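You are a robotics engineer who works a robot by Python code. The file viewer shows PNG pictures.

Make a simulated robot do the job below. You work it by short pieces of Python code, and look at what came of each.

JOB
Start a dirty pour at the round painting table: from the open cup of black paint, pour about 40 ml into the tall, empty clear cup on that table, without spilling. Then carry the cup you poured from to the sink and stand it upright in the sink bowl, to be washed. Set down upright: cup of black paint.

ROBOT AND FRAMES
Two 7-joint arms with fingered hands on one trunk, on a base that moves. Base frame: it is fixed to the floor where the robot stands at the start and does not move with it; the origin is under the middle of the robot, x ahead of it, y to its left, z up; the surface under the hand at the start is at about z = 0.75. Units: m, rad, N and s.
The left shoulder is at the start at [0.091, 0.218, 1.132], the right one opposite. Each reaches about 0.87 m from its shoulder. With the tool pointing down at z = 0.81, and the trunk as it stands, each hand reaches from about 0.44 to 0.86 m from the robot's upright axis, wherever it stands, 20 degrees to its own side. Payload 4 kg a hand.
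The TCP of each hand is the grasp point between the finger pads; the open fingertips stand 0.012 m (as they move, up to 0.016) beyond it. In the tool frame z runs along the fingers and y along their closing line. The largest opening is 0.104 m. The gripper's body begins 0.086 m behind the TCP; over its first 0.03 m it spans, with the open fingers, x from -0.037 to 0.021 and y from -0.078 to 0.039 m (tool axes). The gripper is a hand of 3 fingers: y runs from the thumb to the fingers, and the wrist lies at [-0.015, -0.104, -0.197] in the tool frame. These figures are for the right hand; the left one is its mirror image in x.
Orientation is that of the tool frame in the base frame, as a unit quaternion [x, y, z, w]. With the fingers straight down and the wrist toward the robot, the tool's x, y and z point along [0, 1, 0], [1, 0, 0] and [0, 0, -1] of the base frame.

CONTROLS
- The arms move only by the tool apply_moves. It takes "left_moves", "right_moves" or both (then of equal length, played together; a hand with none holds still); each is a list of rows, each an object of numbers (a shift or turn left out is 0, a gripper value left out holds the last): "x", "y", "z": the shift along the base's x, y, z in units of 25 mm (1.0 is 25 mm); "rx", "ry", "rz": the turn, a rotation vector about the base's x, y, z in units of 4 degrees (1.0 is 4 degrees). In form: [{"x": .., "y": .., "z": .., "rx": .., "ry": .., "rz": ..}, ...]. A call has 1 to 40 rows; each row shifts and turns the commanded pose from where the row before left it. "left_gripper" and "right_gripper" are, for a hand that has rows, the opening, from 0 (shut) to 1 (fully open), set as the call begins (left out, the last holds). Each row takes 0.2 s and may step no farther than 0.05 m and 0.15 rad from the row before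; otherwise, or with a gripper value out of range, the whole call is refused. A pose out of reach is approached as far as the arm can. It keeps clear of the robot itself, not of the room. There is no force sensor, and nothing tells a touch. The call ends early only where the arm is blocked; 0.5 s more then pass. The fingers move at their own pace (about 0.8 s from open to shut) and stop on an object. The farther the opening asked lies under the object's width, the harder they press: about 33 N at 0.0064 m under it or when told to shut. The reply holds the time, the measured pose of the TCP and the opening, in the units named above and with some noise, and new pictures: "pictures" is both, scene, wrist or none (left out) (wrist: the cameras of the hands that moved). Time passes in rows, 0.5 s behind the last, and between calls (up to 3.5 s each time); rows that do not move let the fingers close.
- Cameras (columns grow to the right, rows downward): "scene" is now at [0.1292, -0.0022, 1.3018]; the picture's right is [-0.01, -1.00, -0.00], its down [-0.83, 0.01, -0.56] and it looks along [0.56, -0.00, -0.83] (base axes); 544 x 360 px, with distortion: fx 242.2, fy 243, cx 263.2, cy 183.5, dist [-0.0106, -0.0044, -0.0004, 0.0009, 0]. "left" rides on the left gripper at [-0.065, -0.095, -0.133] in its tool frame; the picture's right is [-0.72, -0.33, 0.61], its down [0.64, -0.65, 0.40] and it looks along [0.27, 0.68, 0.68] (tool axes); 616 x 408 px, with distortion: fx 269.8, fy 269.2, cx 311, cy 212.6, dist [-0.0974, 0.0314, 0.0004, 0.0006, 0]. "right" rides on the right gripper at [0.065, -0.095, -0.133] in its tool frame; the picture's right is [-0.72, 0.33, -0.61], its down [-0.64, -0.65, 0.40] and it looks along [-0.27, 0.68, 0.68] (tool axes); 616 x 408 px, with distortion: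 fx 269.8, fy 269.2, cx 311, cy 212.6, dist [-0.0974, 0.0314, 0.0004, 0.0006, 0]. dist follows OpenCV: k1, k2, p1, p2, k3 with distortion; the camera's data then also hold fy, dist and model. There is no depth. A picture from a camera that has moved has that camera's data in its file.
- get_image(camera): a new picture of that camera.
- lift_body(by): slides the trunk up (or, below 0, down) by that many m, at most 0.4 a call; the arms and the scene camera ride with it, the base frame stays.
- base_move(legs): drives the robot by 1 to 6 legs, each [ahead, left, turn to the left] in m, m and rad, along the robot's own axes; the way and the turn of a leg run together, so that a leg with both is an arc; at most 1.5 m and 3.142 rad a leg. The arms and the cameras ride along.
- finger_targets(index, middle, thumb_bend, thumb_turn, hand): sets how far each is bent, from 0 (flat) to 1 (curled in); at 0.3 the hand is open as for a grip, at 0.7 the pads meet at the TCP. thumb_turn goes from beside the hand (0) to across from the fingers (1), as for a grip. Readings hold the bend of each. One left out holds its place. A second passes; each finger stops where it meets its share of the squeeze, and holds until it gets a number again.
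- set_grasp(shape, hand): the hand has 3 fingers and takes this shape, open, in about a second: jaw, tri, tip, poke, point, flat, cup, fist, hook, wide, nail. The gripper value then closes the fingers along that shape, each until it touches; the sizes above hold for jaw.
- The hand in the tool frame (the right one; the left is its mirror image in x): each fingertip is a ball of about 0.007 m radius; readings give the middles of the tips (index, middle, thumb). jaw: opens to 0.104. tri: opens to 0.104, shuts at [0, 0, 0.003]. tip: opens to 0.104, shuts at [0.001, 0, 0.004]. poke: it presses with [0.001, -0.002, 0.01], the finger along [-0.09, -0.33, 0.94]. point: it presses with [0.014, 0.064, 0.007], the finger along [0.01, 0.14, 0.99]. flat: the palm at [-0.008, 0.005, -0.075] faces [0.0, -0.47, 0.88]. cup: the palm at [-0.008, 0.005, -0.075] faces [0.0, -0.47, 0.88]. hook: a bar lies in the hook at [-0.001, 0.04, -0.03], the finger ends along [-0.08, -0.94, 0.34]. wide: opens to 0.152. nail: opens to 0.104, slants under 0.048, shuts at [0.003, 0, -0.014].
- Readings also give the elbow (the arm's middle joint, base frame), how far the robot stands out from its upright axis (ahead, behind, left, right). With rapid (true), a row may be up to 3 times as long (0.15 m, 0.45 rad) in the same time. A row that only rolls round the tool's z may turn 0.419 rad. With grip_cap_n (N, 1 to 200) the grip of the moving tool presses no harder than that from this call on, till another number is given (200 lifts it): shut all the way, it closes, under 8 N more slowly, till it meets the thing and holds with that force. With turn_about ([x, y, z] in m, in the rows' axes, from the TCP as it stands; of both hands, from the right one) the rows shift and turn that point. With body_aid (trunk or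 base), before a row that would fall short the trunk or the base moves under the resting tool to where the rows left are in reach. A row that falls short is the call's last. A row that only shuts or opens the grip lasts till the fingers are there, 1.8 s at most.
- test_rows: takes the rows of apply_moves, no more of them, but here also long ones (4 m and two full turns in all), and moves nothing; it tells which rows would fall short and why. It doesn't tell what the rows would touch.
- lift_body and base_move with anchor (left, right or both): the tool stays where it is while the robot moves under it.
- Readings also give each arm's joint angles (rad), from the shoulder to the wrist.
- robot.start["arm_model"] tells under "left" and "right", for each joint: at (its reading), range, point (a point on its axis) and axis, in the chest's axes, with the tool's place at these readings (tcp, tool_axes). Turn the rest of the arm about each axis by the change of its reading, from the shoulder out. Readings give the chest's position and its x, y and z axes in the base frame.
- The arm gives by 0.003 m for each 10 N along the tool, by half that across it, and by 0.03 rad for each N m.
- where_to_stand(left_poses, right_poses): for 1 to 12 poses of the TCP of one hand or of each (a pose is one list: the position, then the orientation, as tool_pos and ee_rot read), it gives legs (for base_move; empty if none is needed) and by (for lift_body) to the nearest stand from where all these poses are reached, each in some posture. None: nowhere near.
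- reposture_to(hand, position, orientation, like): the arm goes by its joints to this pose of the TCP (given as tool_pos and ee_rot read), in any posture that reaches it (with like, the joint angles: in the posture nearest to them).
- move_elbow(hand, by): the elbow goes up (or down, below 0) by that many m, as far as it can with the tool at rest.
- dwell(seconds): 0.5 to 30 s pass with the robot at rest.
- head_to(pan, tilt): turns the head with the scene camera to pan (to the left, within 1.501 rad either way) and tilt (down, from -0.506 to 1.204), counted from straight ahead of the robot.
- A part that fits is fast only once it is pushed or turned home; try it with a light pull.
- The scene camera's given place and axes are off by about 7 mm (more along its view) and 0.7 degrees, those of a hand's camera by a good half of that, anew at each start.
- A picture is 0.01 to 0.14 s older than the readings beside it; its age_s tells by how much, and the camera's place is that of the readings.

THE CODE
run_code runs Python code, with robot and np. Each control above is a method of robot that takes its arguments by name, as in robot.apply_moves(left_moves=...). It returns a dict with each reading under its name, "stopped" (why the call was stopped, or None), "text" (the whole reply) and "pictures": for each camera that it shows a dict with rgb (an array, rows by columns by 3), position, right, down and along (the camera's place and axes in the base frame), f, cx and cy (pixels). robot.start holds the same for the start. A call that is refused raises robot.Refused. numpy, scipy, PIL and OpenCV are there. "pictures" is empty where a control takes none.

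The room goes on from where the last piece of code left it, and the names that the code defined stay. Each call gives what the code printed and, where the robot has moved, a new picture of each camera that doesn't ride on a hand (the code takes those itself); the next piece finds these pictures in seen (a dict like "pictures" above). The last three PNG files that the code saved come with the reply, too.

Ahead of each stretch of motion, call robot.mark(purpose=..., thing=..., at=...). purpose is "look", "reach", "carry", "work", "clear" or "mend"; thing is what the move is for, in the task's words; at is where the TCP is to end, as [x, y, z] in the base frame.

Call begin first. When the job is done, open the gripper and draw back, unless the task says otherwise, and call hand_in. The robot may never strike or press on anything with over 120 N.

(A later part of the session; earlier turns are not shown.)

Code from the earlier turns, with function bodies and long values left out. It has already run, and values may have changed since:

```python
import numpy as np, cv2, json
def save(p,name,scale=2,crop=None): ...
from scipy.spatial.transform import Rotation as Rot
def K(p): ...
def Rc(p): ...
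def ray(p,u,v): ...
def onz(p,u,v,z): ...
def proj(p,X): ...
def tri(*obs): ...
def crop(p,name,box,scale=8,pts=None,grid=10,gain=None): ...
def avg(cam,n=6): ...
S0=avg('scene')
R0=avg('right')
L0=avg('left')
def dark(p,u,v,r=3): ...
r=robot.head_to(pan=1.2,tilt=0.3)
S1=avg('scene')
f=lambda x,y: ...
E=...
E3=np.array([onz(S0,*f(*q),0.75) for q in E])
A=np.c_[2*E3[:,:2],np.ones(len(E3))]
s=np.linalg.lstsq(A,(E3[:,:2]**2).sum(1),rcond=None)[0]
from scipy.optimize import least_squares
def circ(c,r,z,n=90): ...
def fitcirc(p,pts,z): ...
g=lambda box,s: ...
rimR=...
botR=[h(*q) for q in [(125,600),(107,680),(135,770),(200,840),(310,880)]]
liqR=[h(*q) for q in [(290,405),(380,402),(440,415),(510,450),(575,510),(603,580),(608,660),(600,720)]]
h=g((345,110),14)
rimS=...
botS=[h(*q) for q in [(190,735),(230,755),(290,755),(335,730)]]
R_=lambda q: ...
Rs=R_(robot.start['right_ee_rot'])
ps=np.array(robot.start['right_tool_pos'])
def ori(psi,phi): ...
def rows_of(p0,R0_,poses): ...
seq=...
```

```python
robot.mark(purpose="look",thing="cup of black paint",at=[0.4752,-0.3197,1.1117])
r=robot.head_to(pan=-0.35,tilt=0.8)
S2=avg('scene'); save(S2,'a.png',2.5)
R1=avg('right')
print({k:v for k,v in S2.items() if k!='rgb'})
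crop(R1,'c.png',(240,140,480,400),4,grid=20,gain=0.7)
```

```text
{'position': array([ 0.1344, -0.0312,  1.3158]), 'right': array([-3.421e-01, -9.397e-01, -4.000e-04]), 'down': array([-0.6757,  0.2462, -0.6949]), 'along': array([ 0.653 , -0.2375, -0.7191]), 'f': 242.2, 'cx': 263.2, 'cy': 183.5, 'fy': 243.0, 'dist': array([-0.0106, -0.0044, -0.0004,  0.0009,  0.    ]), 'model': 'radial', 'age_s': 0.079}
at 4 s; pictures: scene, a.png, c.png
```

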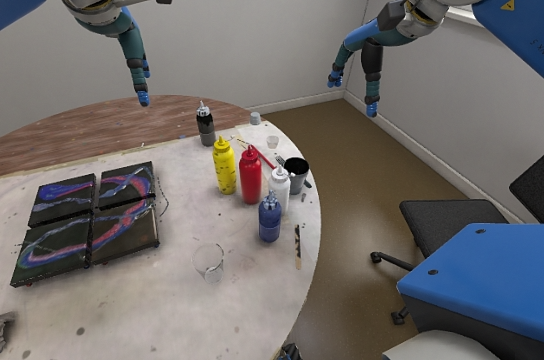

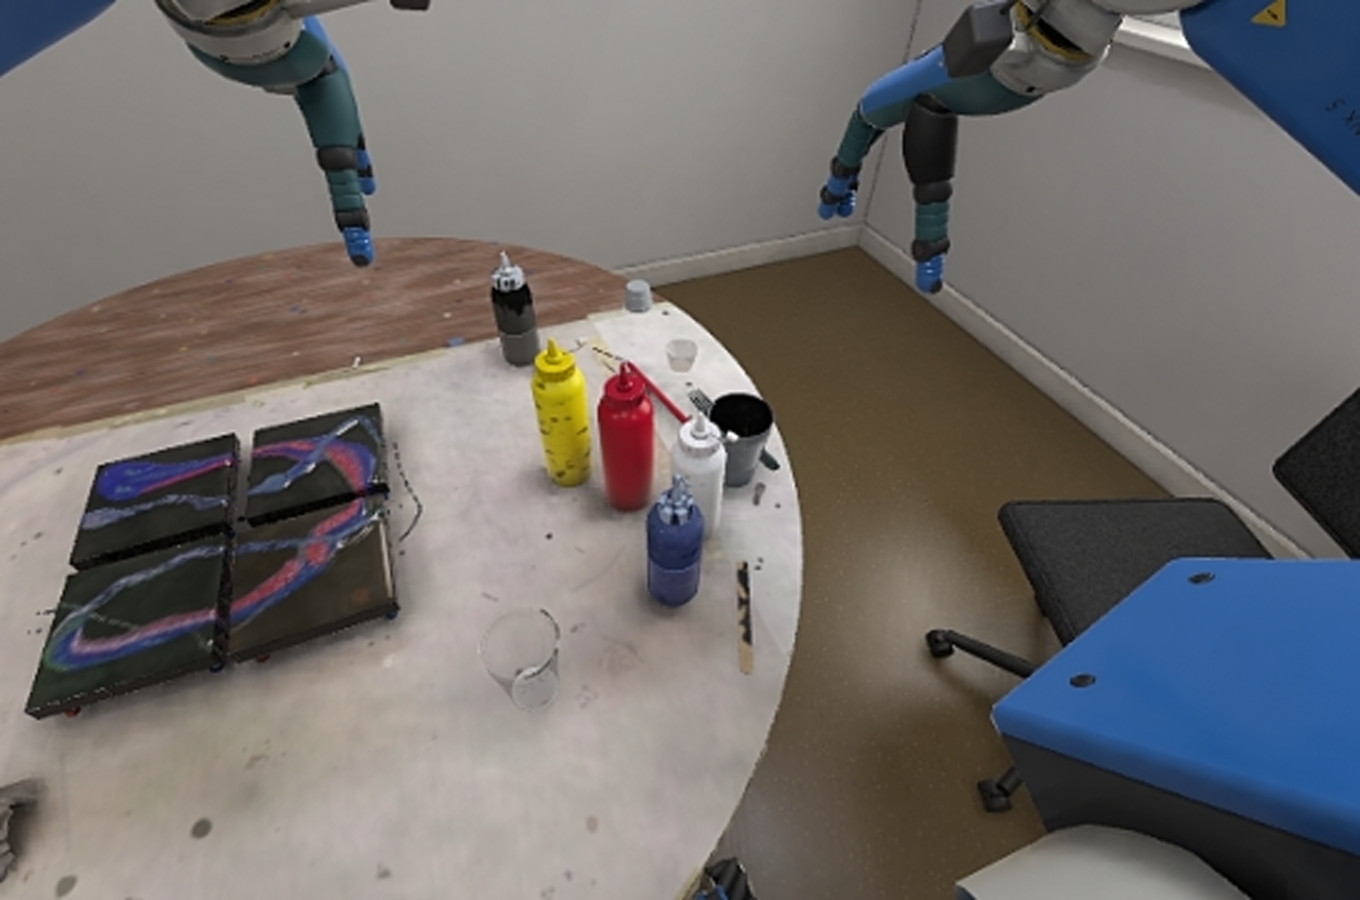

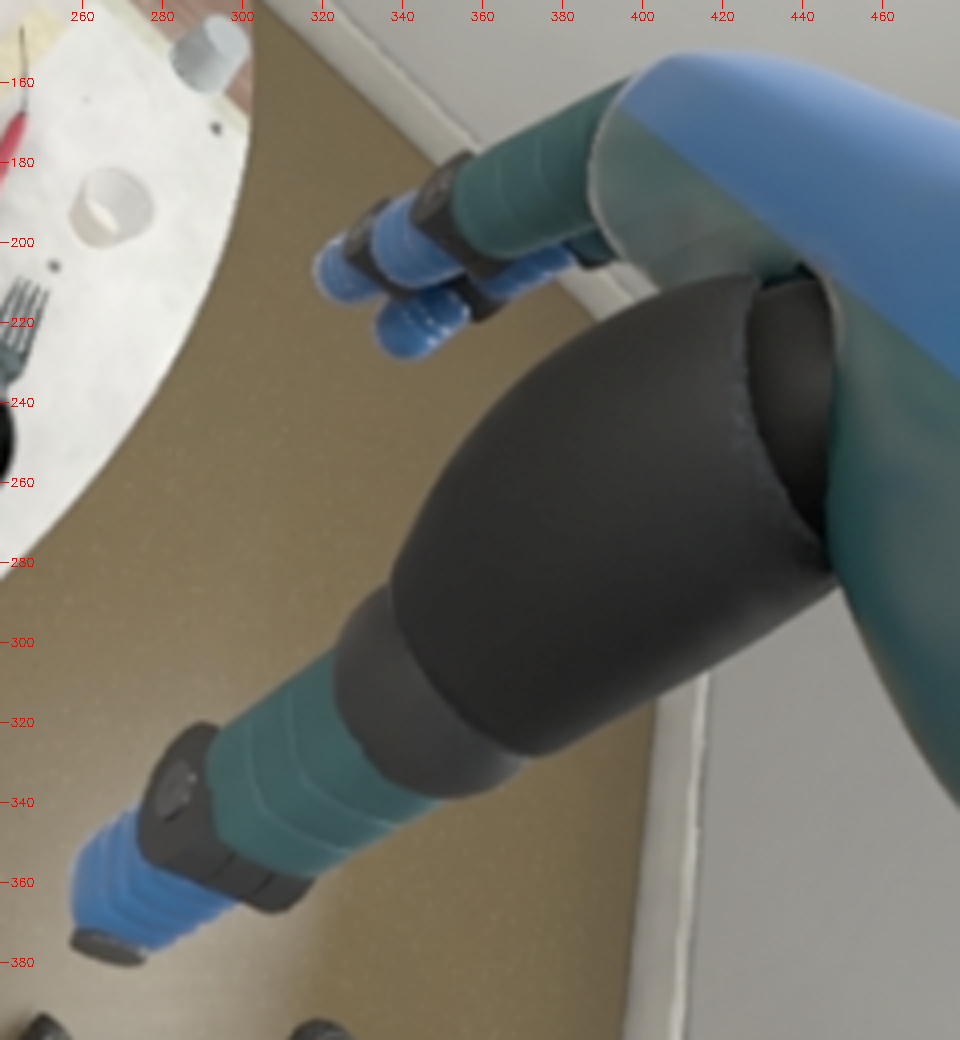

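```python
crop(S2,'a.png',(315,0,435,125),8,gain=0.7)
pr=np.array(r['right_tool_pos']);Rr=R_(r['right_ee_rot'])
h=g((240,140),4)
for n,a,b in [('thumb tip',(929,278),(125,905)),('t1',(931,247),(225,815)),('t2',(932,190),(430,690)),('t3',(930,108),(780,430)),
  ('i tip',(827,209),(345,272)),('i dip',(830,197),(385,250)),('i pip',(843,168),(462,215)),('i mcp',(875,108),(660,150)),('m tip',(845,207),(405,330))]:
    X,e=tri((S2,a[0]/2.5-.3,a[1]/2.5-.3),(R1,*h(*b)));print(n,(Rr.T@(X-pr)).round(3),e)
def ontool_x(p,u,v,x):
    o=Rr.T@(p['position']-pr);d=Rr.T@ray(p,u,v);return o+d*(x-o[0])/d[0]
for n,b,x in [('thumb tip',(125,905),0),('t1',(225,815),0),('t2',(430,690),0),('t3',(780,430),0),('i tip',(345,272),.0056),('i dip',(385,250),.006),('i pip',(462,215),.007),('i mcp',(660,150),.008)]:
    print(n,ontool_x(R1,*h(*b),x).round(3))
print(proj(R1,pr+np.array(r['right_fingertips'])@Rr.T),proj(S2,pr+np.array(r['right_fingertips'])@Rr.T))
```

```text
thumb tip [-0.004 -0.061 -0.001] [array([ 0.8, -0. ]), array([-1.1, -2.3])]
t1 [-0.004 -0.052 -0.018] [array([-0.2,  0. ]), array([0.3, 0.7])]
t2 [-0.002 -0.042 -0.051] [array([ 0.3, -0. ]), array([-0.6, -1. ])]
t3 [ 0.007 -0.03  -0.094] [array([1. , 0.1]), array([-1.8, -3.7])]
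i tip [0.003 0.056 0.001] [array([0.4, 0.3]), array([ 0.1, -1.3])]
i dip [ 0.001  0.059 -0.007] [array([0.2, 0.2]), array([ 0.1, -0.8])]
i pip [ 0.003  0.047 -0.033] [array([0.1, 0.1]), array([ 0.1, -0.5])]
i mcp [ 0.01   0.017 -0.081] [array([0.2, 0.5]), array([ 0.8, -1.5])]
m tip [-0.015  0.057  0.003] [array([0.5, 0.3]), array([-0. , -1.6])]
thumb tip [ 0.    -0.064 -0.011]
t1 [ 0.    -0.054 -0.025]
t2 [ 0.    -0.043 -0.053]
t3 [ 0.    -0.025 -0.091]
i tip [ 0.006  0.047 -0.006]
i dip [ 0.006  0.044 -0.018]
i pip [ 0.007  0.037 -0.04 ]
i mcp [ 0.008  0.02  -0.079]
[[322.30230635 203.17903885]
 [336.24590972 215.05851029]
 [261.70067149 355.91358469]] [[328.81811505  84.45835666]
 [335.26018031  83.34329761]
 [368.71730264 112.2043604 ]]
at 4 s; pictures: a.png
```

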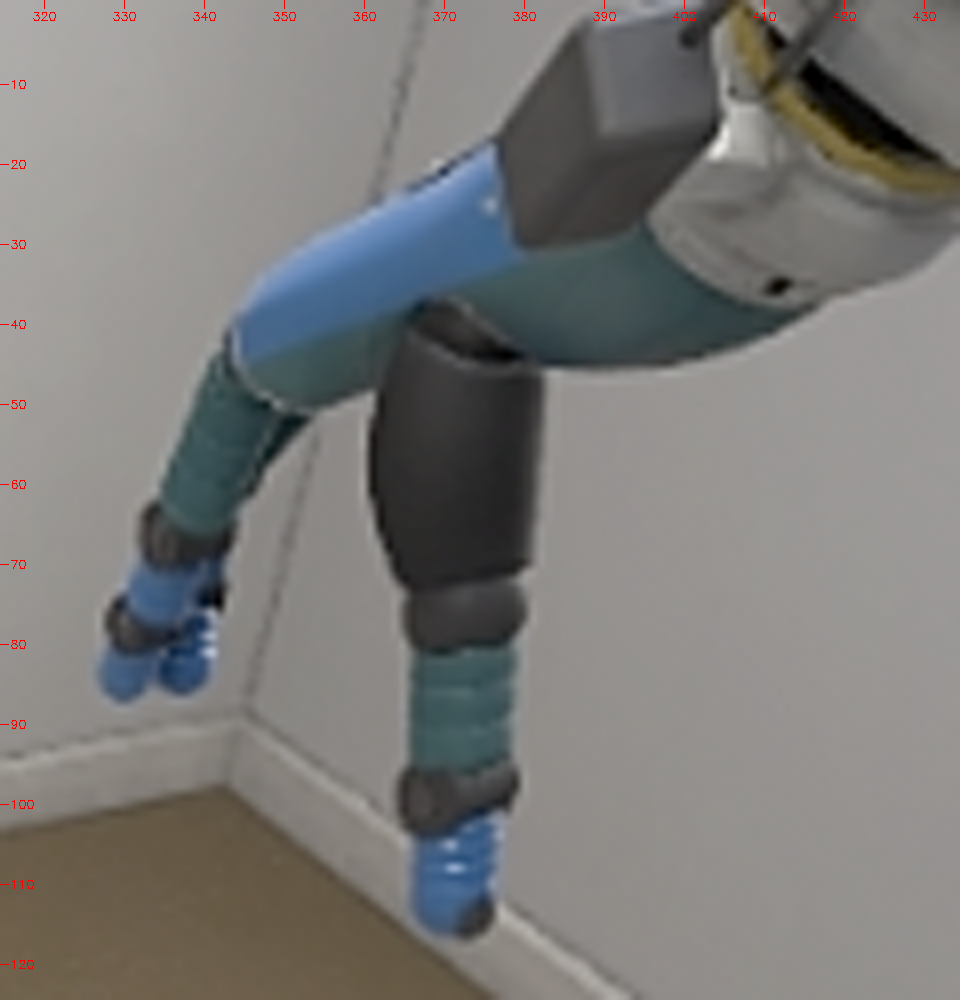

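```python
def cupdist(X,rb=0.0255,rt=0.0365,H=0.097):
    rho=np.hypot(X[:,0],X[:,1]);z=X[:,2];zc=np.clip(z,0,H);rr=rb+(rt-rb)*zc/H
    return np.hypot(np.maximum(rho-rr,0),z-zc)
links={'i prox':((.009,.02,-.08),(.007,.041,-.035),.009),'i mid':((.007,.041,-.035),(.006,.044,-.009),.008),'i dist':((.006,.044,-.009),(.006,.039,.008),.007),
'm prox':((-.012,.02,-.08),(-.011,.041,-.035),.009),'m mid':((-.011,.041,-.035),(-.011,.044,-.009),.008),'m dist':((-.011,.044,-.009),(-.011,.037,.008),.007),
't0':((.004,-.028,-.093),(0,-.037,-.051),.012),'t1':((0,-.037,-.051),(0,-.04,-.018),.009),'t2':((0,-.04,-.018),(0,-.038,.006),.007)}
for phi in (35,40,45):
  for hh in (0.05,0.06):
    R=ori(90,phi);print(phi,hh,{k:round(1000*(cupdist((np.linspace(a,b,30)@R.T)+[0,0,hh]).min()-rad),1) for k,(a,b,rad) in links.items()})
AM=robot.start['arm_model']['right']
def fk(q,AM=AM):
    R=np.eye(3);t=np.zeros(3);pts=[]
    for i in range(7):
        p=np.array(AM['point'][i]);pts.append(R@p+t)
        Ri=Rot.from_rotvec(np.array(AM['axis'][i])*(q[i]-AM['at'][i])).as_matrix()
        t=R@(p-Ri@p)+t;R=R@Ri
    return R@np.array(AM['tcp'])+t,R@np.array(AM['tool_axes']).T,np.array(pts)
lo,hi=np.array(AM['range']).T
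def ik(p,R,q0,chest=np.array([0.004,-0.001,1.11]),Rch=np.eye(3)):
    p=Rch.T@(np.array(p)-chest);R=Rch.T@R
    def f(q):
        a,b,_=fk(q);return np.r_[(a-p)*100,Rot.from_matrix(b@R.T).as_rotvec()*20,(q-q0)*0.05]
    s=least_squares(f,np.clip(q0,lo+.011,hi-.011),bounds=(lo+.01,hi-.01));return s.x,np.abs(s.fun[:6]).max()
def cuppose(lip,psi,tilt,phi=42,hg=0.052,H=0.097,rt=0.036):
    d=np.array([np.cos(np.radians(psi)),np.sin(np.radians(psi)),0]);t=np.radians(tilt)
    ax=d*np.sin(t)+np.array([0,0,np.cos(t)]);fw=d*np.cos(t)-np.array([0,0,np.sin(t)])
    return np.array(lip)-fw*rt-ax*(H-hg),ori(psi,phi+tilt)
for back,psi in [(0.2,90),(0.2,70),(0.2,110),(0,120)]:
    b=np.array([back,0,0])
    seq=[((0.588,-0.372,0.87),ori(90,42)),((0.588,-0.30,0.802),ori(90,42)),((0.588,-0.32,0.86),ori(90,42))]
    if back==0: seq+=[((0.58,-0.31,1.03),ori(100,42)),((0.45,-0.12,1.02),ori(psi,42))]
    else: seq+=[((0.56,-0.16,0.92),ori(psi,42))]
    seq+=[cuppose(np.array([0.403,-0.01,z])+b,psi,t) for z,t in [(0.90,40),(0.865,65),(0.86,85)]]
    print(back,psi,robot.test_rows(right_moves=rows_of(ps,Rs,seq))['text'])
    q=np.array(r['right_joint angles'])
    for p,R in seq:
        q,e=ik(p,R,q);print('   ',q.round(2),round(e,3),(fk(q)[2][3]+[0.004,0,1.11]-b*0).round(2))
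```

```text
35 0.05 {'i prox': np.float64(4.6), 'i mid': np.float64(3.4), 'i dist': np.float64(2.1), 'm prox': np.float64(12.5), 'm mid': np.float64(7.3), 'm dist': np.float64(0.4), 't0': np.float64(9.3), 't1': np.float64(1.3), 't2': np.float64(0.3)}
35 0.06 {'i prox': np.float64(3.5), 'i mid': np.float64(2.3), 'i dist': np.float64(0.9), 'm prox': np.float64(11.3), 'm mid': np.float64(6.2), 'm dist': np.float64(-0.8), 't0': np.float64(8.2), 't1': np.float64(0.2), 't2': np.float64(-0.8)}
40 0.05 {'i prox': np.float64(2.8), 'i mid': np.float64(3.0), 'i dist': np.float64(2.1), 'm prox': np.float64(11.4), 'm mid': np.float64(7.3), 'm dist': np.float64(0.4), 't0': np.float64(6.9), 't1': np.float64(0.8), 't2': np.float64(0.3)}
40 0.06 {'i prox': np.float64(1.7), 'i mid': np.float64(1.9), 'i dist': np.float64(1.0), 'm prox': np.float64(10.3), 'm mid': np.float64(6.2), 'm dist': np.float64(-0.8), 't0': np.float64(5.8), 't1': np.float64(-0.3), 't2': np.float64(-0.8)}
45 0.05 {'i prox': np.float64(0.5), 'i mid': np.float64(2.4), 'i dist': np.float64(2.2), 'm prox': np.float64(10.2), 'm mid': np.float64(7.2), 'm dist': np.float64(0.4), 't0': np.float64(4.4), 't1': np.float64(0.4), 't2': np.float64(0.3)}
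45 0.06 {'i prox': np.float64(-0.5), 'i mid': np.float64(1.3), 'i dist': np.float64(1.1), 'm prox': np.float64(9.1), 'm mid': np.float64(6.1), 'm dist': np.float64(-0.7), 't0': np.float64(3.3), 't1': np.float64(-0.8), 't2': np.float64(-0.8)}
0.2 90 every row is in reach
right fingertips at the last pose, as now bent (base frame): [[0.659, -0.054, 0.887], [0.66, -0.068, 0.896], [0.542, -0.058, 0.891]]
    [ 0.26  0.85  0.17  1.45 -1.57  1.22 -2.99] 0.226 [ 0.18 -0.46  0.92]
    [ 0.21  0.71  0.06  1.52 -1.69  1.08 -2.99] 0.0 [ 0.17 -0.43  0.88]
    [ 0.24  0.79  0.12  1.56 -1.65  1.16 -2.91] 0.0 [ 0.17 -0.45  0.9 ]
    [ 0.3   0.66 -0.03  2.   -2.01  1.2  -2.37] 0.0 [ 0.19 -0.41  0.88]
    [ 0.77  0.51 -0.54  1.86 -2.62  1.61 -2.23] 0.0 [ 0.32 -0.33  0.93]
    [ 0.96  0.45 -0.8   1.74 -2.8   1.85 -2.29] 0.0 [ 0.36 -0.29  0.97]
    [ 1.17  0.37 -1.05  1.58 -2.81  2.   -2.32] 0.0 [ 0.39 -0.25  1.02]
0.2 70 every row is in reach
right fingertips at the last pose, as now bent (base frame): [[0.64, -0.071, 0.887], [0.637, -0.085, 0.896], [0.529, -0.035, 0.891]]
    [ 0.26  0.85  0.17  1.45 -1.57  1.22 -2.99] 0.226 [ 0.18 -0.46  0.92]
    [ 0.21  0.71  0.06  1.52 -1.69  1.08 -2.99] 0.0 [ 0.17 -0.43  0.88]
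    [ 0.24  0.79  0.12  1.56 -1.65  1.16 -2.91] 0.0 [ 0.17 -0.45  0.9 ]
    [ 0.22  0.43  0.01  2.2  -2.51  1.34 -2.08] 0.0 [ 0.18 -0.35  0.84]
    [ 0.77  0.42 -0.58  1.92 -2.85  1.86 -1.92] 0.0 [ 0.33 -0.3   0.92]
    [ 1.16  0.48 -1.02  1.66 -2.58  2.   -1.81] 0.0 [ 0.39 -0.28  1.02]
    [ 1.51  0.37 -1.43  1.38 -2.24  2.   -1.8 ] 0.0 [ 0.41 -0.21  1.11]
0.2 110 every row is in reach
right fingertips at the last pose, as now bent (base frame): [[0.671, -0.031, 0.887], [0.677, -0.044, 0.896], [0.563, -0.075, 0.891]]
    [ 0.26  0.85  0.17  1.45 -1.57  1.22 -2.99] 0.226 [ 0.18 -0.46  0.92]
    [ 0.21  0.71  0.06  1.52 -1.69  1.08 -2.99] 0.0 [ 0.17 -0.43  0.88]
    [ 0.24  0.79  0.12  1.56 -1.65  1.16 -2.91] 0.0 [ 0.17 -0.45  0.9 ]
    [ 0.44  0.72 -0.08  1.75 -1.64  1.29 -2.78] 0.0 [ 0.23 -0.42  0.91]
    [ 0.81  0.57 -0.53  1.73 -2.36  1.41 -2.6 ] 0.0 [ 0.33 -0.35  0.95]
    [ 0.94  0.53 -0.77  1.76 -2.67  1.59 -2.58] 0.0 [ 0.36 -0.32  0.97]
    [ 1.08  0.47 -0.99  1.72 -2.85  1.76 -2.59] 0.0 [ 0.38 -0.29  1.  ]
0 120 every row is in reach
right fingertips at the last pose, as now bent (base frame): [[0.474, -0.019, 0.887], [0.482, -0.031, 0.896], [0.375, -0.081, 0.891]]
    [ 0.26  0.85  0.17  1.45 -1.57  1.22 -2.99] 0.226 [ 0.18 -0.46  0.92]
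    [ 0.21  0.71  0.06  1.52 -1.69  1.08 -2.99] 0.0 [ 0.17 -0.43  0.88]
    [ 0.24  0.79  0.12  1.56 -1.65  1.16 -2.91] 0.0 [ 0.17 -0.45  0.9 ]
    [ 0.52  0.97  0.14  1.56 -1.46  1.44 -2.76] 0.0 [ 0.23 -0.47  0.98]
    [ 0.46  0.84 -0.02  2.11 -1.45  1.38 -2.51] 0.0 [ 0.23 -0.45  0.94]
    [ 0.57  0.75 -0.56  2.39 -2.31  1.54 -2.4 ] 0.0 [ 0.26 -0.41  0.93]
    [ 0.78  0.66 -0.89  2.42 -2.68  1.85 -2.38] 0.0 [ 0.32 -0.37  0.95]
    [ 1.31  0.62 -1.4   2.39 -2.59  2.   -2.04] 0.0 [ 0.39 -0.31  1.08]
at 4 s; pictures: scene
```

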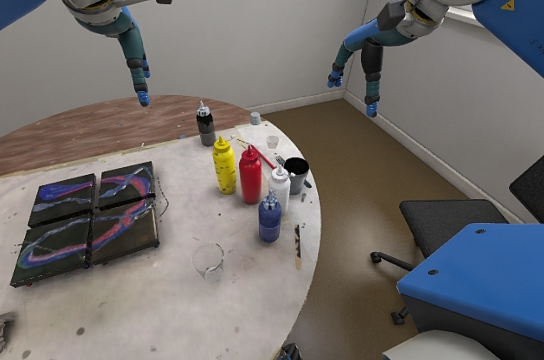

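```python
from scipy.spatial.transform import Slerp
from scipy.interpolate import CubicSpline
CMD={'p':np.array([0.4752,-0.3196,1.1116]),'R':np.array([[0,1,0],[1,0,0],[0,0,-1.]])}
def ease(n): 
    t=np.arange(1,n+1)/n; return 0.5-0.5*np.cos(np.pi*t)
def line(p1,R1,n,p0=None,R0_=None):
    p0=CMD['p'] if p0 is None else p0;R0_=CMD['R'] if R0_ is None else R0_
    w=Rot.from_matrix(R1@R0_.T).as_rotvec()
    return [(p0+(np.array(p1)-p0)*s,Rot.from_rotvec(w*s).as_matrix()@R0_) for s in ease(n)]
def test(poses): return robot.test_rows(right_moves=rows_of(CMD['p'],CMD['R'],poses))['text']
def state(r):
    p=np.array(r['right_tool_pos']);R=R_(r['right_ee_rot'])
    print('t',r['t'],'stopped',r['stopped'],'pos',p,'err mm',(1000*(p-CMD['p'])).round(1),'rot err deg',np.degrees(Rot.from_matrix(R@CMD['R'].T).as_rotvec()).round(2),'gap',r['right_finger_gap'],'q',r['right_joint angles'],'elbow',r['right_elbow'],'chest',r['chest position'])
def go(poses,quiet=False,**kw):
    r=robot.apply_moves(right_moves=rows_of(CMD['p'],CMD['R'],poses),**kw)
    CMD['p'],CMD['R']=np.array(poses[-1][0]),poses[-1][1]
    if not quiet or r['stopped']: state(r)
    return r
Rg=ori(80,40);pg=np.array([0.588,-0.300,0.802]);pre=pg-0.085*Rg[:,2]
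poses=line(pre,Rg,13)
t=test(poses+[(pg,Rg)]);print(t)
if t.startswith('every'):
    robot.mark(purpose="reach",thing="cup of black paint",at=pg.tolist())
    r=go(poses)
    R2=avg('right');S3=avg('scene');save(R2,'a.png',2);save(S3,'b.png',2.5);r2=r
```

```text
every row is in reach
right fingertips at the last pose, as now bent (base frame): [[0.644, -0.303, 0.806], [0.644, -0.313, 0.792], [0.528, -0.287, 0.802]]
t 7.5 stopped None pos [ 0.5749 -0.3632  0.8566] err mm [-1.8  0.9 -0. ] rot err deg [-0.04 -0.02 -0.13] gap 0.1036 q [0.093, 0.934, 0.103, 1.634, -1.56, 0.942, -2.794] elbow [0.1264, -0.482, 0.9246] chest [0.004, -0.0013, 1.1095]
at 7 s; pictures: scene, a.png, b.png
```

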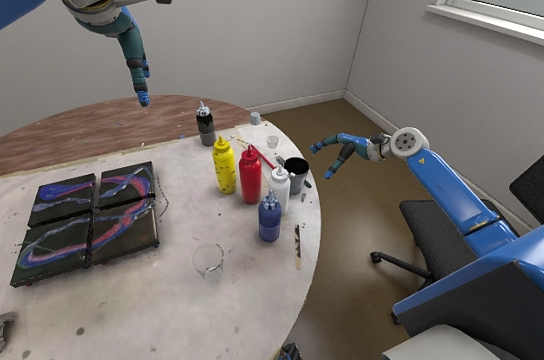

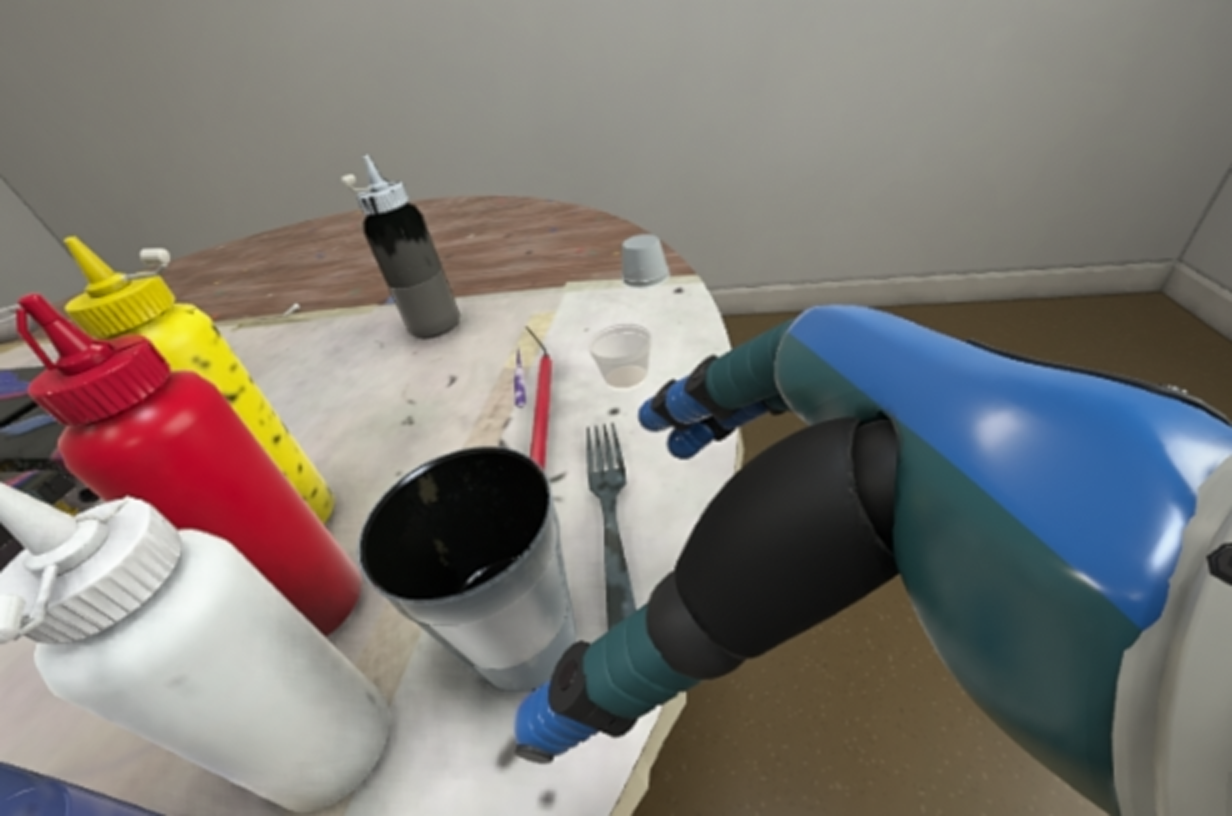

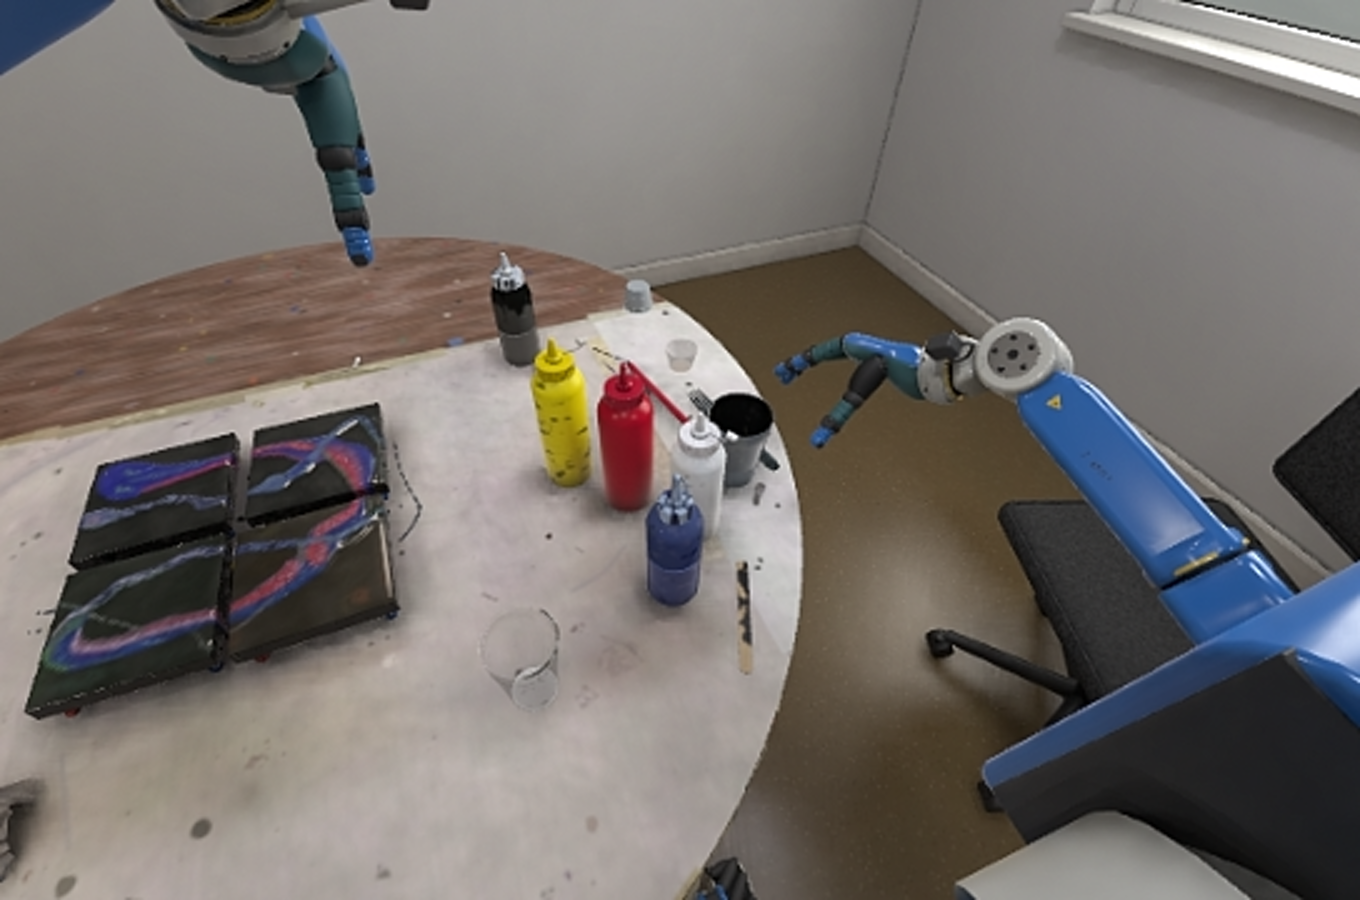

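```python
crop(R2,'a.png',(170,210,310,360),7,gain=0.55)
crop(R2,'b.png',(130,120,400,260),5,grid=20)
crop(R1,'c.png',(130,120,320,320),5,grid=20)
```

```text
at 7 s; pictures: a.png, b.png, c.png
```

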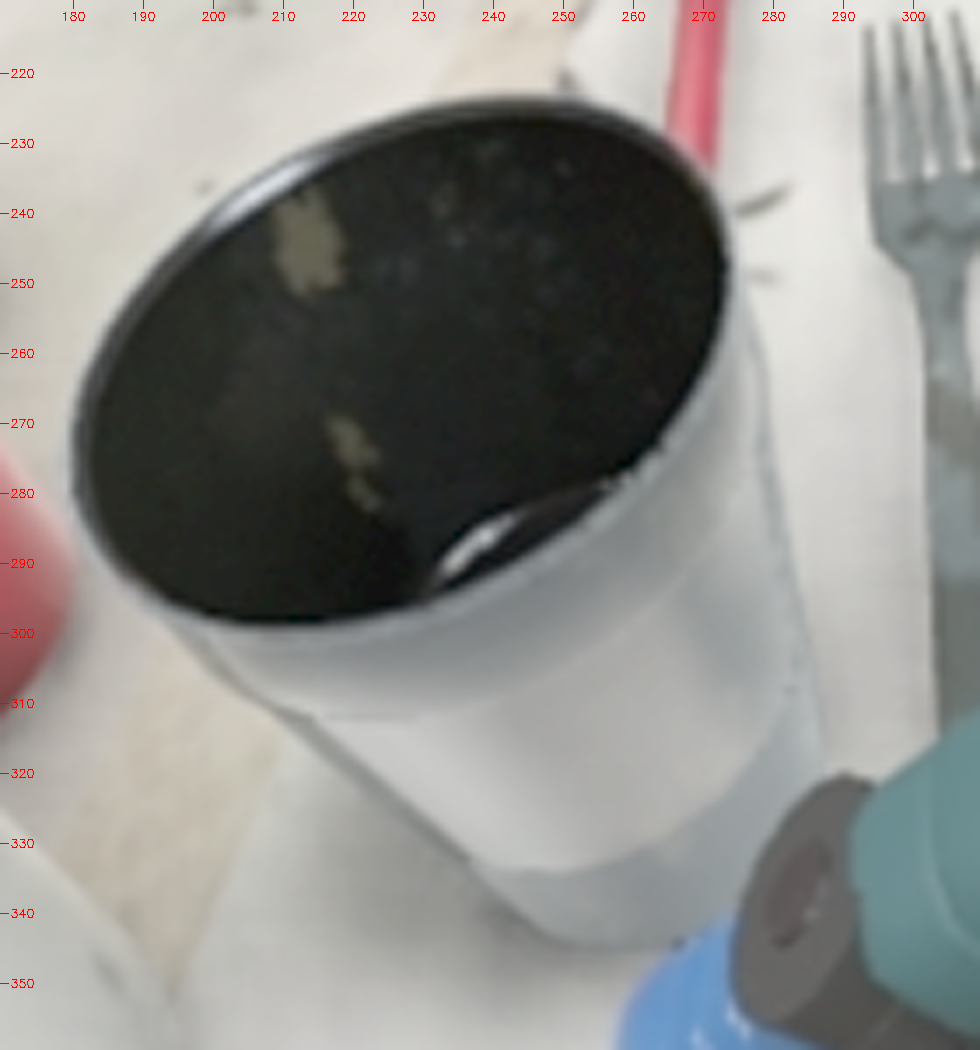

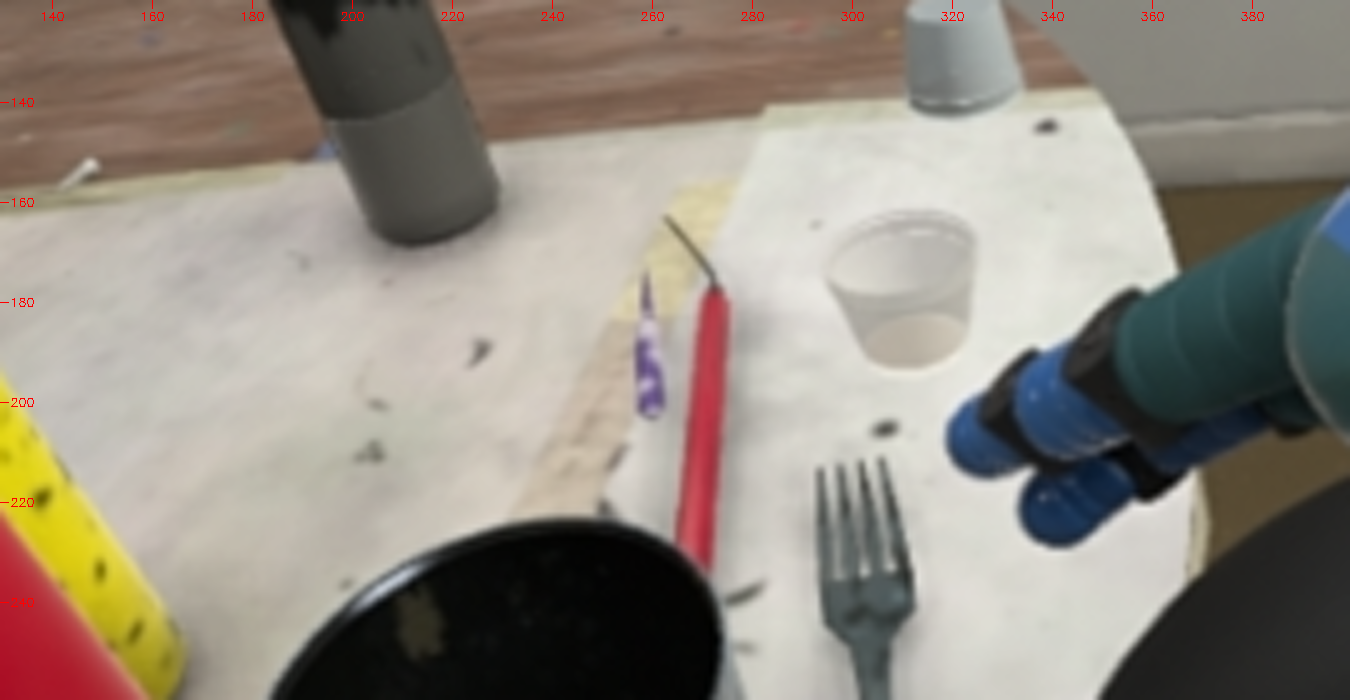

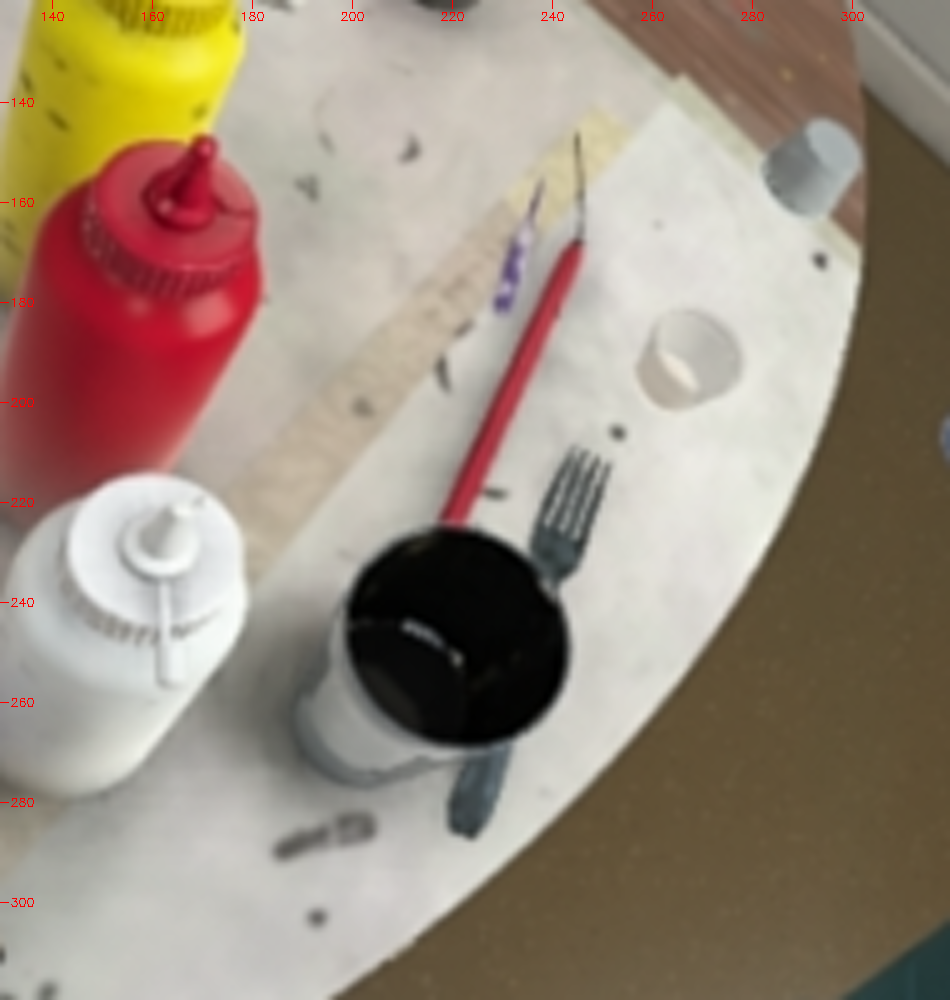

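```python
def adj(p,x):
    q=dict(p);R=Rc(p);q['position']=np.array(p['position'])+R@x[:3];R=R@Rot.from_rotvec(x[3:]).as_matrix()
    q['right'],q['down'],q['along']=R.T;return q
V={'S0':(S0,'s'),'S2':(S2,'s'),'S3':(S3,'s'),'R1':(R1,'r'),'R2':(R2,'r'),'L0':(L0,'l')}
def dk(n,u,v,r=3): return (n,*dark(V[n][0],u,v,r))
pts=[
 (True,[dk('S0',352.5,116,2),dk('R1',252.7,206.2),dk('L0',552.9,131.5),dk('R2',306.5,205,4)]),
 (True,[dk('S0',376.8,175.9),dk('R1',192.5,303.2),dk('R2',273.2,399,5),dk('S2',310.8,202,2)]),
 (True,[dk('S0',280,162.4),dk('R1',77.1,182.7),dk('L0',516.5,315.5),dk('S2',219.2,214.2)]),
 (True,[dk('R1',293.5,171.5),dk('R2',338.5,144.7),dk('L0',487.3,81.3),dk('S2',265.8,125,2)]),
 (True,[dk('R1',211.3,149.3),dk('R2',225.6,189.6,4),dk('L0',461,174)]),
 (True,[dk('R1',191,156.5),dk('R2',204,209.7,4)]),
 (True,[dk('R1',227.7,218),dk('R2',278,238.3,4)]),
 (True,[dk('S0',146.7,225.3,4),dk('S2',80.3,331,5)]),
 (False,[('R1',170.3,148.8),('R2',15.5,149.5),('S0',331,98.5),('S2',250.3,146),('L0',588,199)]),
 (False,[('R1',244.3,61.5),('R2',182.8,78),('S0',290.7,42),('S2',201.3,101.3),('L0',374,120)]),
]
tipsR=[((326,206.7),0),((341,221.3),1),((268.5,364),2)]
ft=np.array(r2['right_fingertips'])
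fixed=[('R1',*uv,pr+Rr@ft[i],3.) for uv,i in tipsR]+[('S2',330.3,83.8,pr+Rr@ft[0],1.),('S2',337.3,83,pr+Rr@ft[1],1.),('S2',371.3,112.5,pr+Rr@ft[2],1.5)]
p2=np.array(r2['right_tool_pos']);Rr2=R_(r2['right_ee_rot'])
fixed+=[('S3',327.3,175.3,p2+Rr2@ft[2],1.)]
X0=np.array([tri(*[(V[n][0],u,v) for n,u,v in o])[0] for _,o in pts])
def res(x):
    off={'s':x[:6],'r':x[6:12],'l':x[12:18]};zt=x[18];X=x[19:].reshape(-1,3)
    C={n:adj(p,off[k]) for n,(p,k) in V.items()};e=[]
    for (tab,o),Xi in zip(pts,X):
        for n,u,v in o: e+=list((proj(C[n],Xi)[0]-[u,v])/(0.5 if tab else 1.2))
        if tab: e.append((Xi[2]-zt)/0.0005)
    for n,u,v,Xi,s in fixed: e+=list((proj(C[n],Xi)[0]-[u,v])/s)
    e+=list(x[:3]/0.005)+list(x[3:6]/0.008)+list(x[6:9]/0.003)+list(x[9:12]/0.005)+list(x[12:15]/0.003)+list(x[15:18]/0.005)+[(zt-0.75)/0.005]
    return np.array(e)
s=least_squares(res,np.r_[np.zeros(18),0.75,X0.ravel()],loss='soft_l1');x=s.x
OFF={'s':x[:6],'r':x[6:12],'l':x[12:18]};ZT=x[18]
print({k:v.round(4) for k,v in OFF.items()},ZT);print(s.fun.round(1));XP=x[19:].reshape(-1,3);print(XP.round(4))
cS0,cS2,cR1,cR2=adj(S0,OFF['s']),adj(S2,OFF['s']),adj(R1,OFF['r']),adj(R2,OFF['r'])
h=g((170,210),7)
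rim2=[h(*q) for q in [(520,95),(620,112),(700,165),(737,260),(715,370),(650,470),(560,545),(440,610),(300,640),(190,620),(105,555),(72,440),(100,335),(190,225),(290,160),(400,113)]]
bot2=[h(*q) for q in [(520,912),(560,937),(620,948),(670,944)]]
liq2=[h(*q) for q in [(428,590),(450,555),(490,520),(550,495),(605,482)]]
for z in [0.84,0.845,0.85,0.855]: print('rim',z,fitcirc(cR2,rim2,z),fitcirc(cR1,rimR,z),fitcirc(cS0,rimS,z))
print('bot',fitcirc(cR2,bot2,ZT),fitcirc(cR1,botR,ZT))
```

```text
{'s': array([-0.0056, -0.0011, -0.0027, -0.0068,  0.0044, -0.0004]), 'r': array([-0.0032, -0.0028, -0.0001,  0.0055,  0.0021,  0.004 ]), 'l': array([ 0.0011,  0.0014,  0.0058, -0.0099,  0.    ,  0.0017])} 0.7467664415533267
[ 0.3 -0.1  0.  -0.4  0.  -0.   0.   0.2  0.   0.2 -0.  -0.3  0.4 -0.
 -0.2  0.   0.2 -0.   0.3 -0.1 -0.4 -0.2  0.1 -0.2  0.1 -0.1 -0.1  0.2
 -0.4  0.2  0.1  0.   0.3  0.1  0.2  0.1 -0.2 -0.3  0.5  0.1  0.   0.3
  0.2 -0.2 -0.1  0.2  0.1  0.1  1.8  0.7 -0.9 -0.2 -0.3  0.2  0.  -0.2
  0.  -0.   0.2  0.4 -0.1  0.1  0.5  0.4 -0.9 -0.3 -0.2 -0.1  0.7 -0.4
 -0.2  0.4  0.1 -0.1 -0.2  0.2  0.2  0.1 -0.1  0.5 -0.4 -0.5 -0.1 -0.3
  0.  -0.  -0.6 -0.3 -0.6 -0.5 -0.8  0.6 -1.1 -0.2 -0.5 -0.9  0.5 -0.1
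 -1.1 -0.9 -0.   1.1  0.4  0.8  0.4  0.5  1.9 -2.   0.   0.3 -0.6]
[[ 0.7749 -0.3093  0.7468]
 [ 0.5243 -0.3243  0.7468]
 [ 0.5752 -0.0524  0.7467]
 [ 0.9632 -0.343   0.7468]
 [ 0.8237 -0.1543  0.7469]
 [ 0.7685 -0.1381  0.7468]
 [ 0.7065 -0.2803  0.7466]
 [ 0.3796  0.2897  0.7468]
 [ 0.6005 -0.1606  0.9474]
 [ 0.9209 -0.0923  0.9187]]
rim 0.84 (array([ 0.5977, -0.2898]), np.float64(0.0398), np.float64(0.0003)) (array([ 0.5953, -0.2968]), np.float64(0.0371), np.float64(0.0004)) (array([ 0.5992, -0.302 ]), np.float64(0.0368), np.float64(0.0006))
rim 0.845 (array([ 0.5937, -0.2935]), np.float64(0.0385), np.float64(0.0003)) (array([ 0.5927, -0.2963]), np.float64(0.0367), np.float64(0.0004)) (array([ 0.5942, -0.2987]), np.float64(0.0364), np.float64(0.0006))
rim 0.85 (array([ 0.5896, -0.2972]), np.float64(0.0372), np.float64(0.0003)) (array([ 0.59  , -0.2957]), np.float64(0.0362), np.float64(0.0004)) (array([ 0.5891, -0.2954]), np.float64(0.036), np.float64(0.0006))
rim 0.855 (array([ 0.5856, -0.301 ]), np.float64(0.0359), np.float64(0.0003)) (array([ 0.5874, -0.2951]), np.float64(0.0358), np.float64(0.0004)) (array([ 0.584 , -0.2922]), np.float64(0.0356), np.float64(0.0006))
bot (array([ 0.5957, -0.2952]), np.float64(0.0289), np.float64(0.0001)) (array([ 0.5934, -0.2957]), np.float64(0.0272), np.float64(0.0002))
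at 7 s; pictures: none, as the robot has not moved
```

```python
cb=np.array([0.591,-0.296]);ZR=0.8485
for z in [0.77,0.775,0.78,0.785,0.79]:
    rr=0.0245+0.0105*(z-ZT)/0.101
    print(z,round(rr,4),[np.round(1000*(np.linalg.norm(np.array([onz(c,u,v,z) for u,v in L])[:,:2]-cb,axis=1)-rr),1) for c,L in((cR2,liq2),(cR1,liqR))])
M=np.vstack([circ(cb,0.0378,ZR),circ(cb,0.0255,ZT),circ(cb,0.0315,0.80)])
crop(cR2,'a.png',(170,210,310,360),7,gain=0.55,pts=proj(cR2,M))
# clear cup
crop(cS2,'b.png',(180,230,240,295),14,gain=1.3)
h=g((225,165),12)
rimC=[h(*q) for q in [(430,252),(520,257),(590,288),(630,380),(610,470),(550,525),(470,545),(380,530),(310,470),(287,400),(300,325),(350,277)]]
botC=[h(*q) for q in [(358,620),(385,680),(455,712),(525,680),(550,620),(530,560),(390,555)]]
for z in [0.83,0.84,0.85]: print(z,fitcirc(cS0,rimC,z))
print(fitcirc(cS0,botC,ZT),fitcirc(cS0,botC,ZT+.004))
print('white',tri((cS0,358.7,127.5),(cR1,165.5,221.5)),'blue',tri((cS0,341.5,150.5),(cR1,73.5,241.5),(cS2,271,191.5)))
```

```text
0.77 0.0269 [array([10.2, 12.1, 12.9, 11.7, 10.8]), array([6.3, 6.2, 6.5, 6.9, 7.5, 6.5, 5.2, 5.1])]
0.775 0.0274 [array([5.6, 7.2, 7.9, 6.8, 6.2]), array([4.5, 3.7, 3.7, 3.8, 4.4, 3.6, 2.8, 3.2])]
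0.78 0.028 [array([1. , 2.4, 2.9, 2. , 1.7]), array([2.9, 1.4, 0.9, 0.7, 1.3, 0.7, 0.4, 1.3])]
0.785 0.0285 [array([-3.4, -2.4, -2. , -2.9, -2.8]), array([ 1.5, -0.9, -1.8, -2.3, -1.8, -2.1, -1.8, -0.3])]
0.79 0.029 [array([-7.6, -7.1, -7. , -7.7, -7. ]), array([ 0.2, -3. , -4.4, -5.4, -4.9, -4.9, -3.9, -1.8])]
0.83 (array([4.087e-01, 4.000e-04]), np.float64(0.0329), np.float64(0.0006))
0.84 (array([4.028e-01, 4.000e-04]), np.float64(0.0322), np.float64(0.0006))
0.85 (array([0.3969, 0.0005]), np.float64(0.0315), np.float64(0.0006))
(array([0.4019, 0.0012]), np.float64(0.0206), np.float64(0.0004)) (array([0.3999, 0.0012]), np.float64(0.0205), np.float64(0.0004))
white (array([ 0.53223255, -0.21597755,  0.92308542]), [array([0., 0.]), array([-0., -0.])]) blue (array([ 0.45999031, -0.16493369,  0.92383327]), [array([0.8, 1.4]), array([ 0. , -3.7]), array([ 0.3, -0.2])])
at 7 s; pictures: a.png, b.png
```

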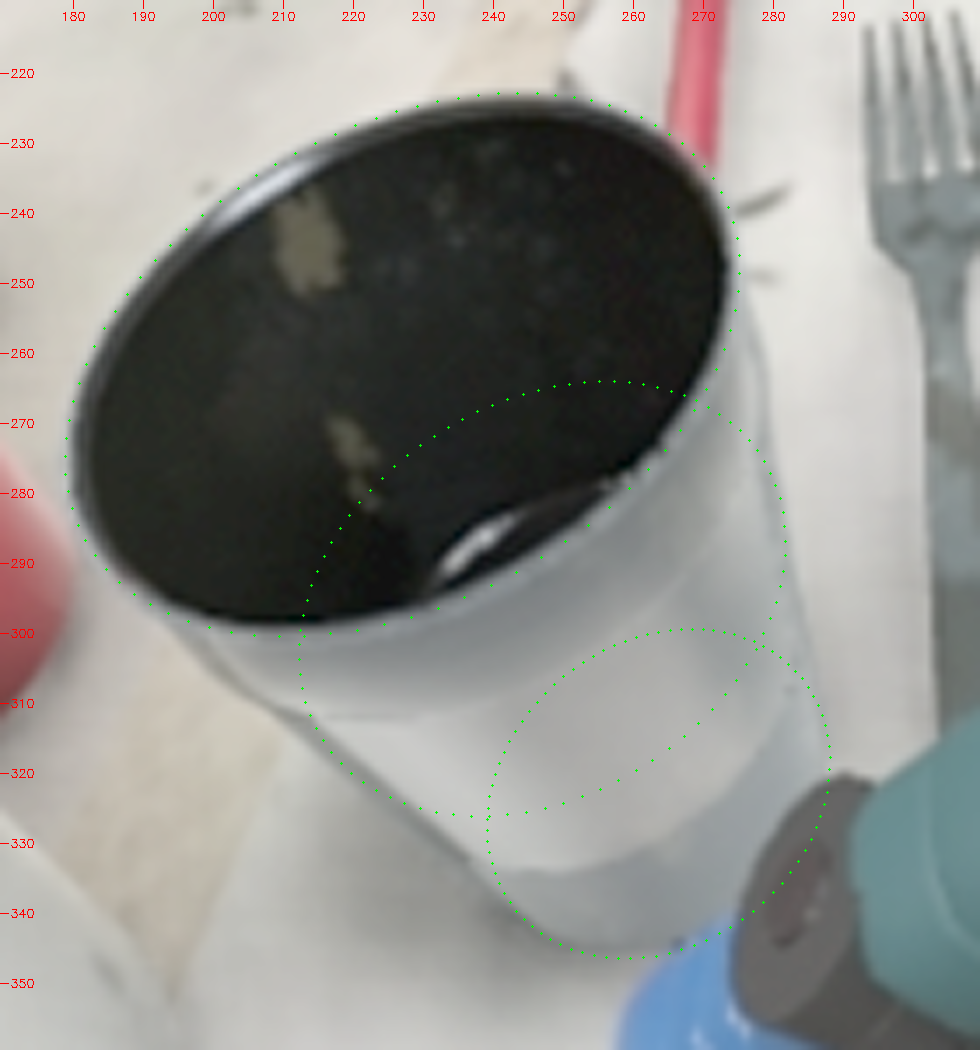

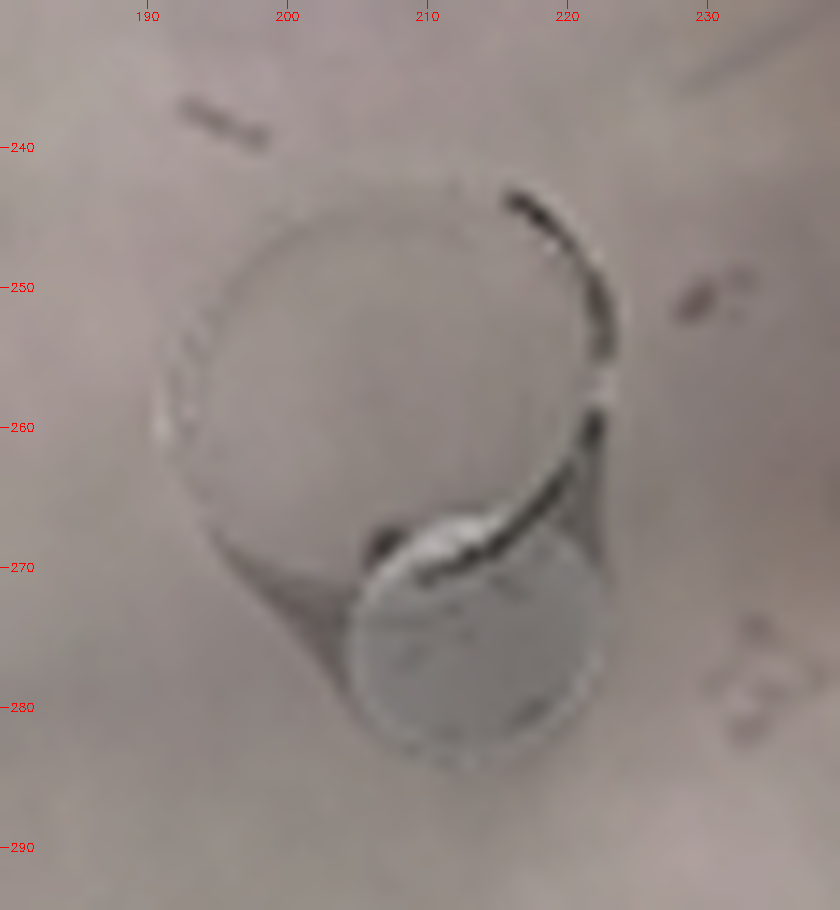

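```python
pg=np.array([0.591,-0.296,0.800])
robot.mark(purpose="reach",thing="cup of black paint",at=pg.tolist())
r=go(line(pg+[0.001,-0.0005,0],Rg,7),right_gripper=0.92)
R3=avg('right',3);cR3=adj(R3,OFF['r']);r3=r
crop(cR3,'a.png',(170,80,470,400),3,grid=20,pts=proj(cR3,M))
S4=avg('scene',3);crop(S4,'b.png',(250,120,400,230),7)
print(r['right_fingertips'],r['right_bend'])
```

```text
t 9.2 stopped None pos [ 0.5892 -0.295   0.8019] err mm [-2.8  1.5  1.9] rot err deg [-0.11 -0.01  0.05] gap 0.0956 q [0.122, 0.81, -0.045, 1.653, -1.737, 0.826, -2.73] elbow [0.1328, -0.4549, 0.8952] chest [0.0042, -0.0011, 1.11]
[[0.0062, 0.0545, 0.0042], [-0.0102, 0.0551, 0.0037], [0.0001, -0.0547, 0.0028]] [0.33, 0.33, 0.34, 0.98]
at 9 s; pictures: scene, a.png, b.png
```

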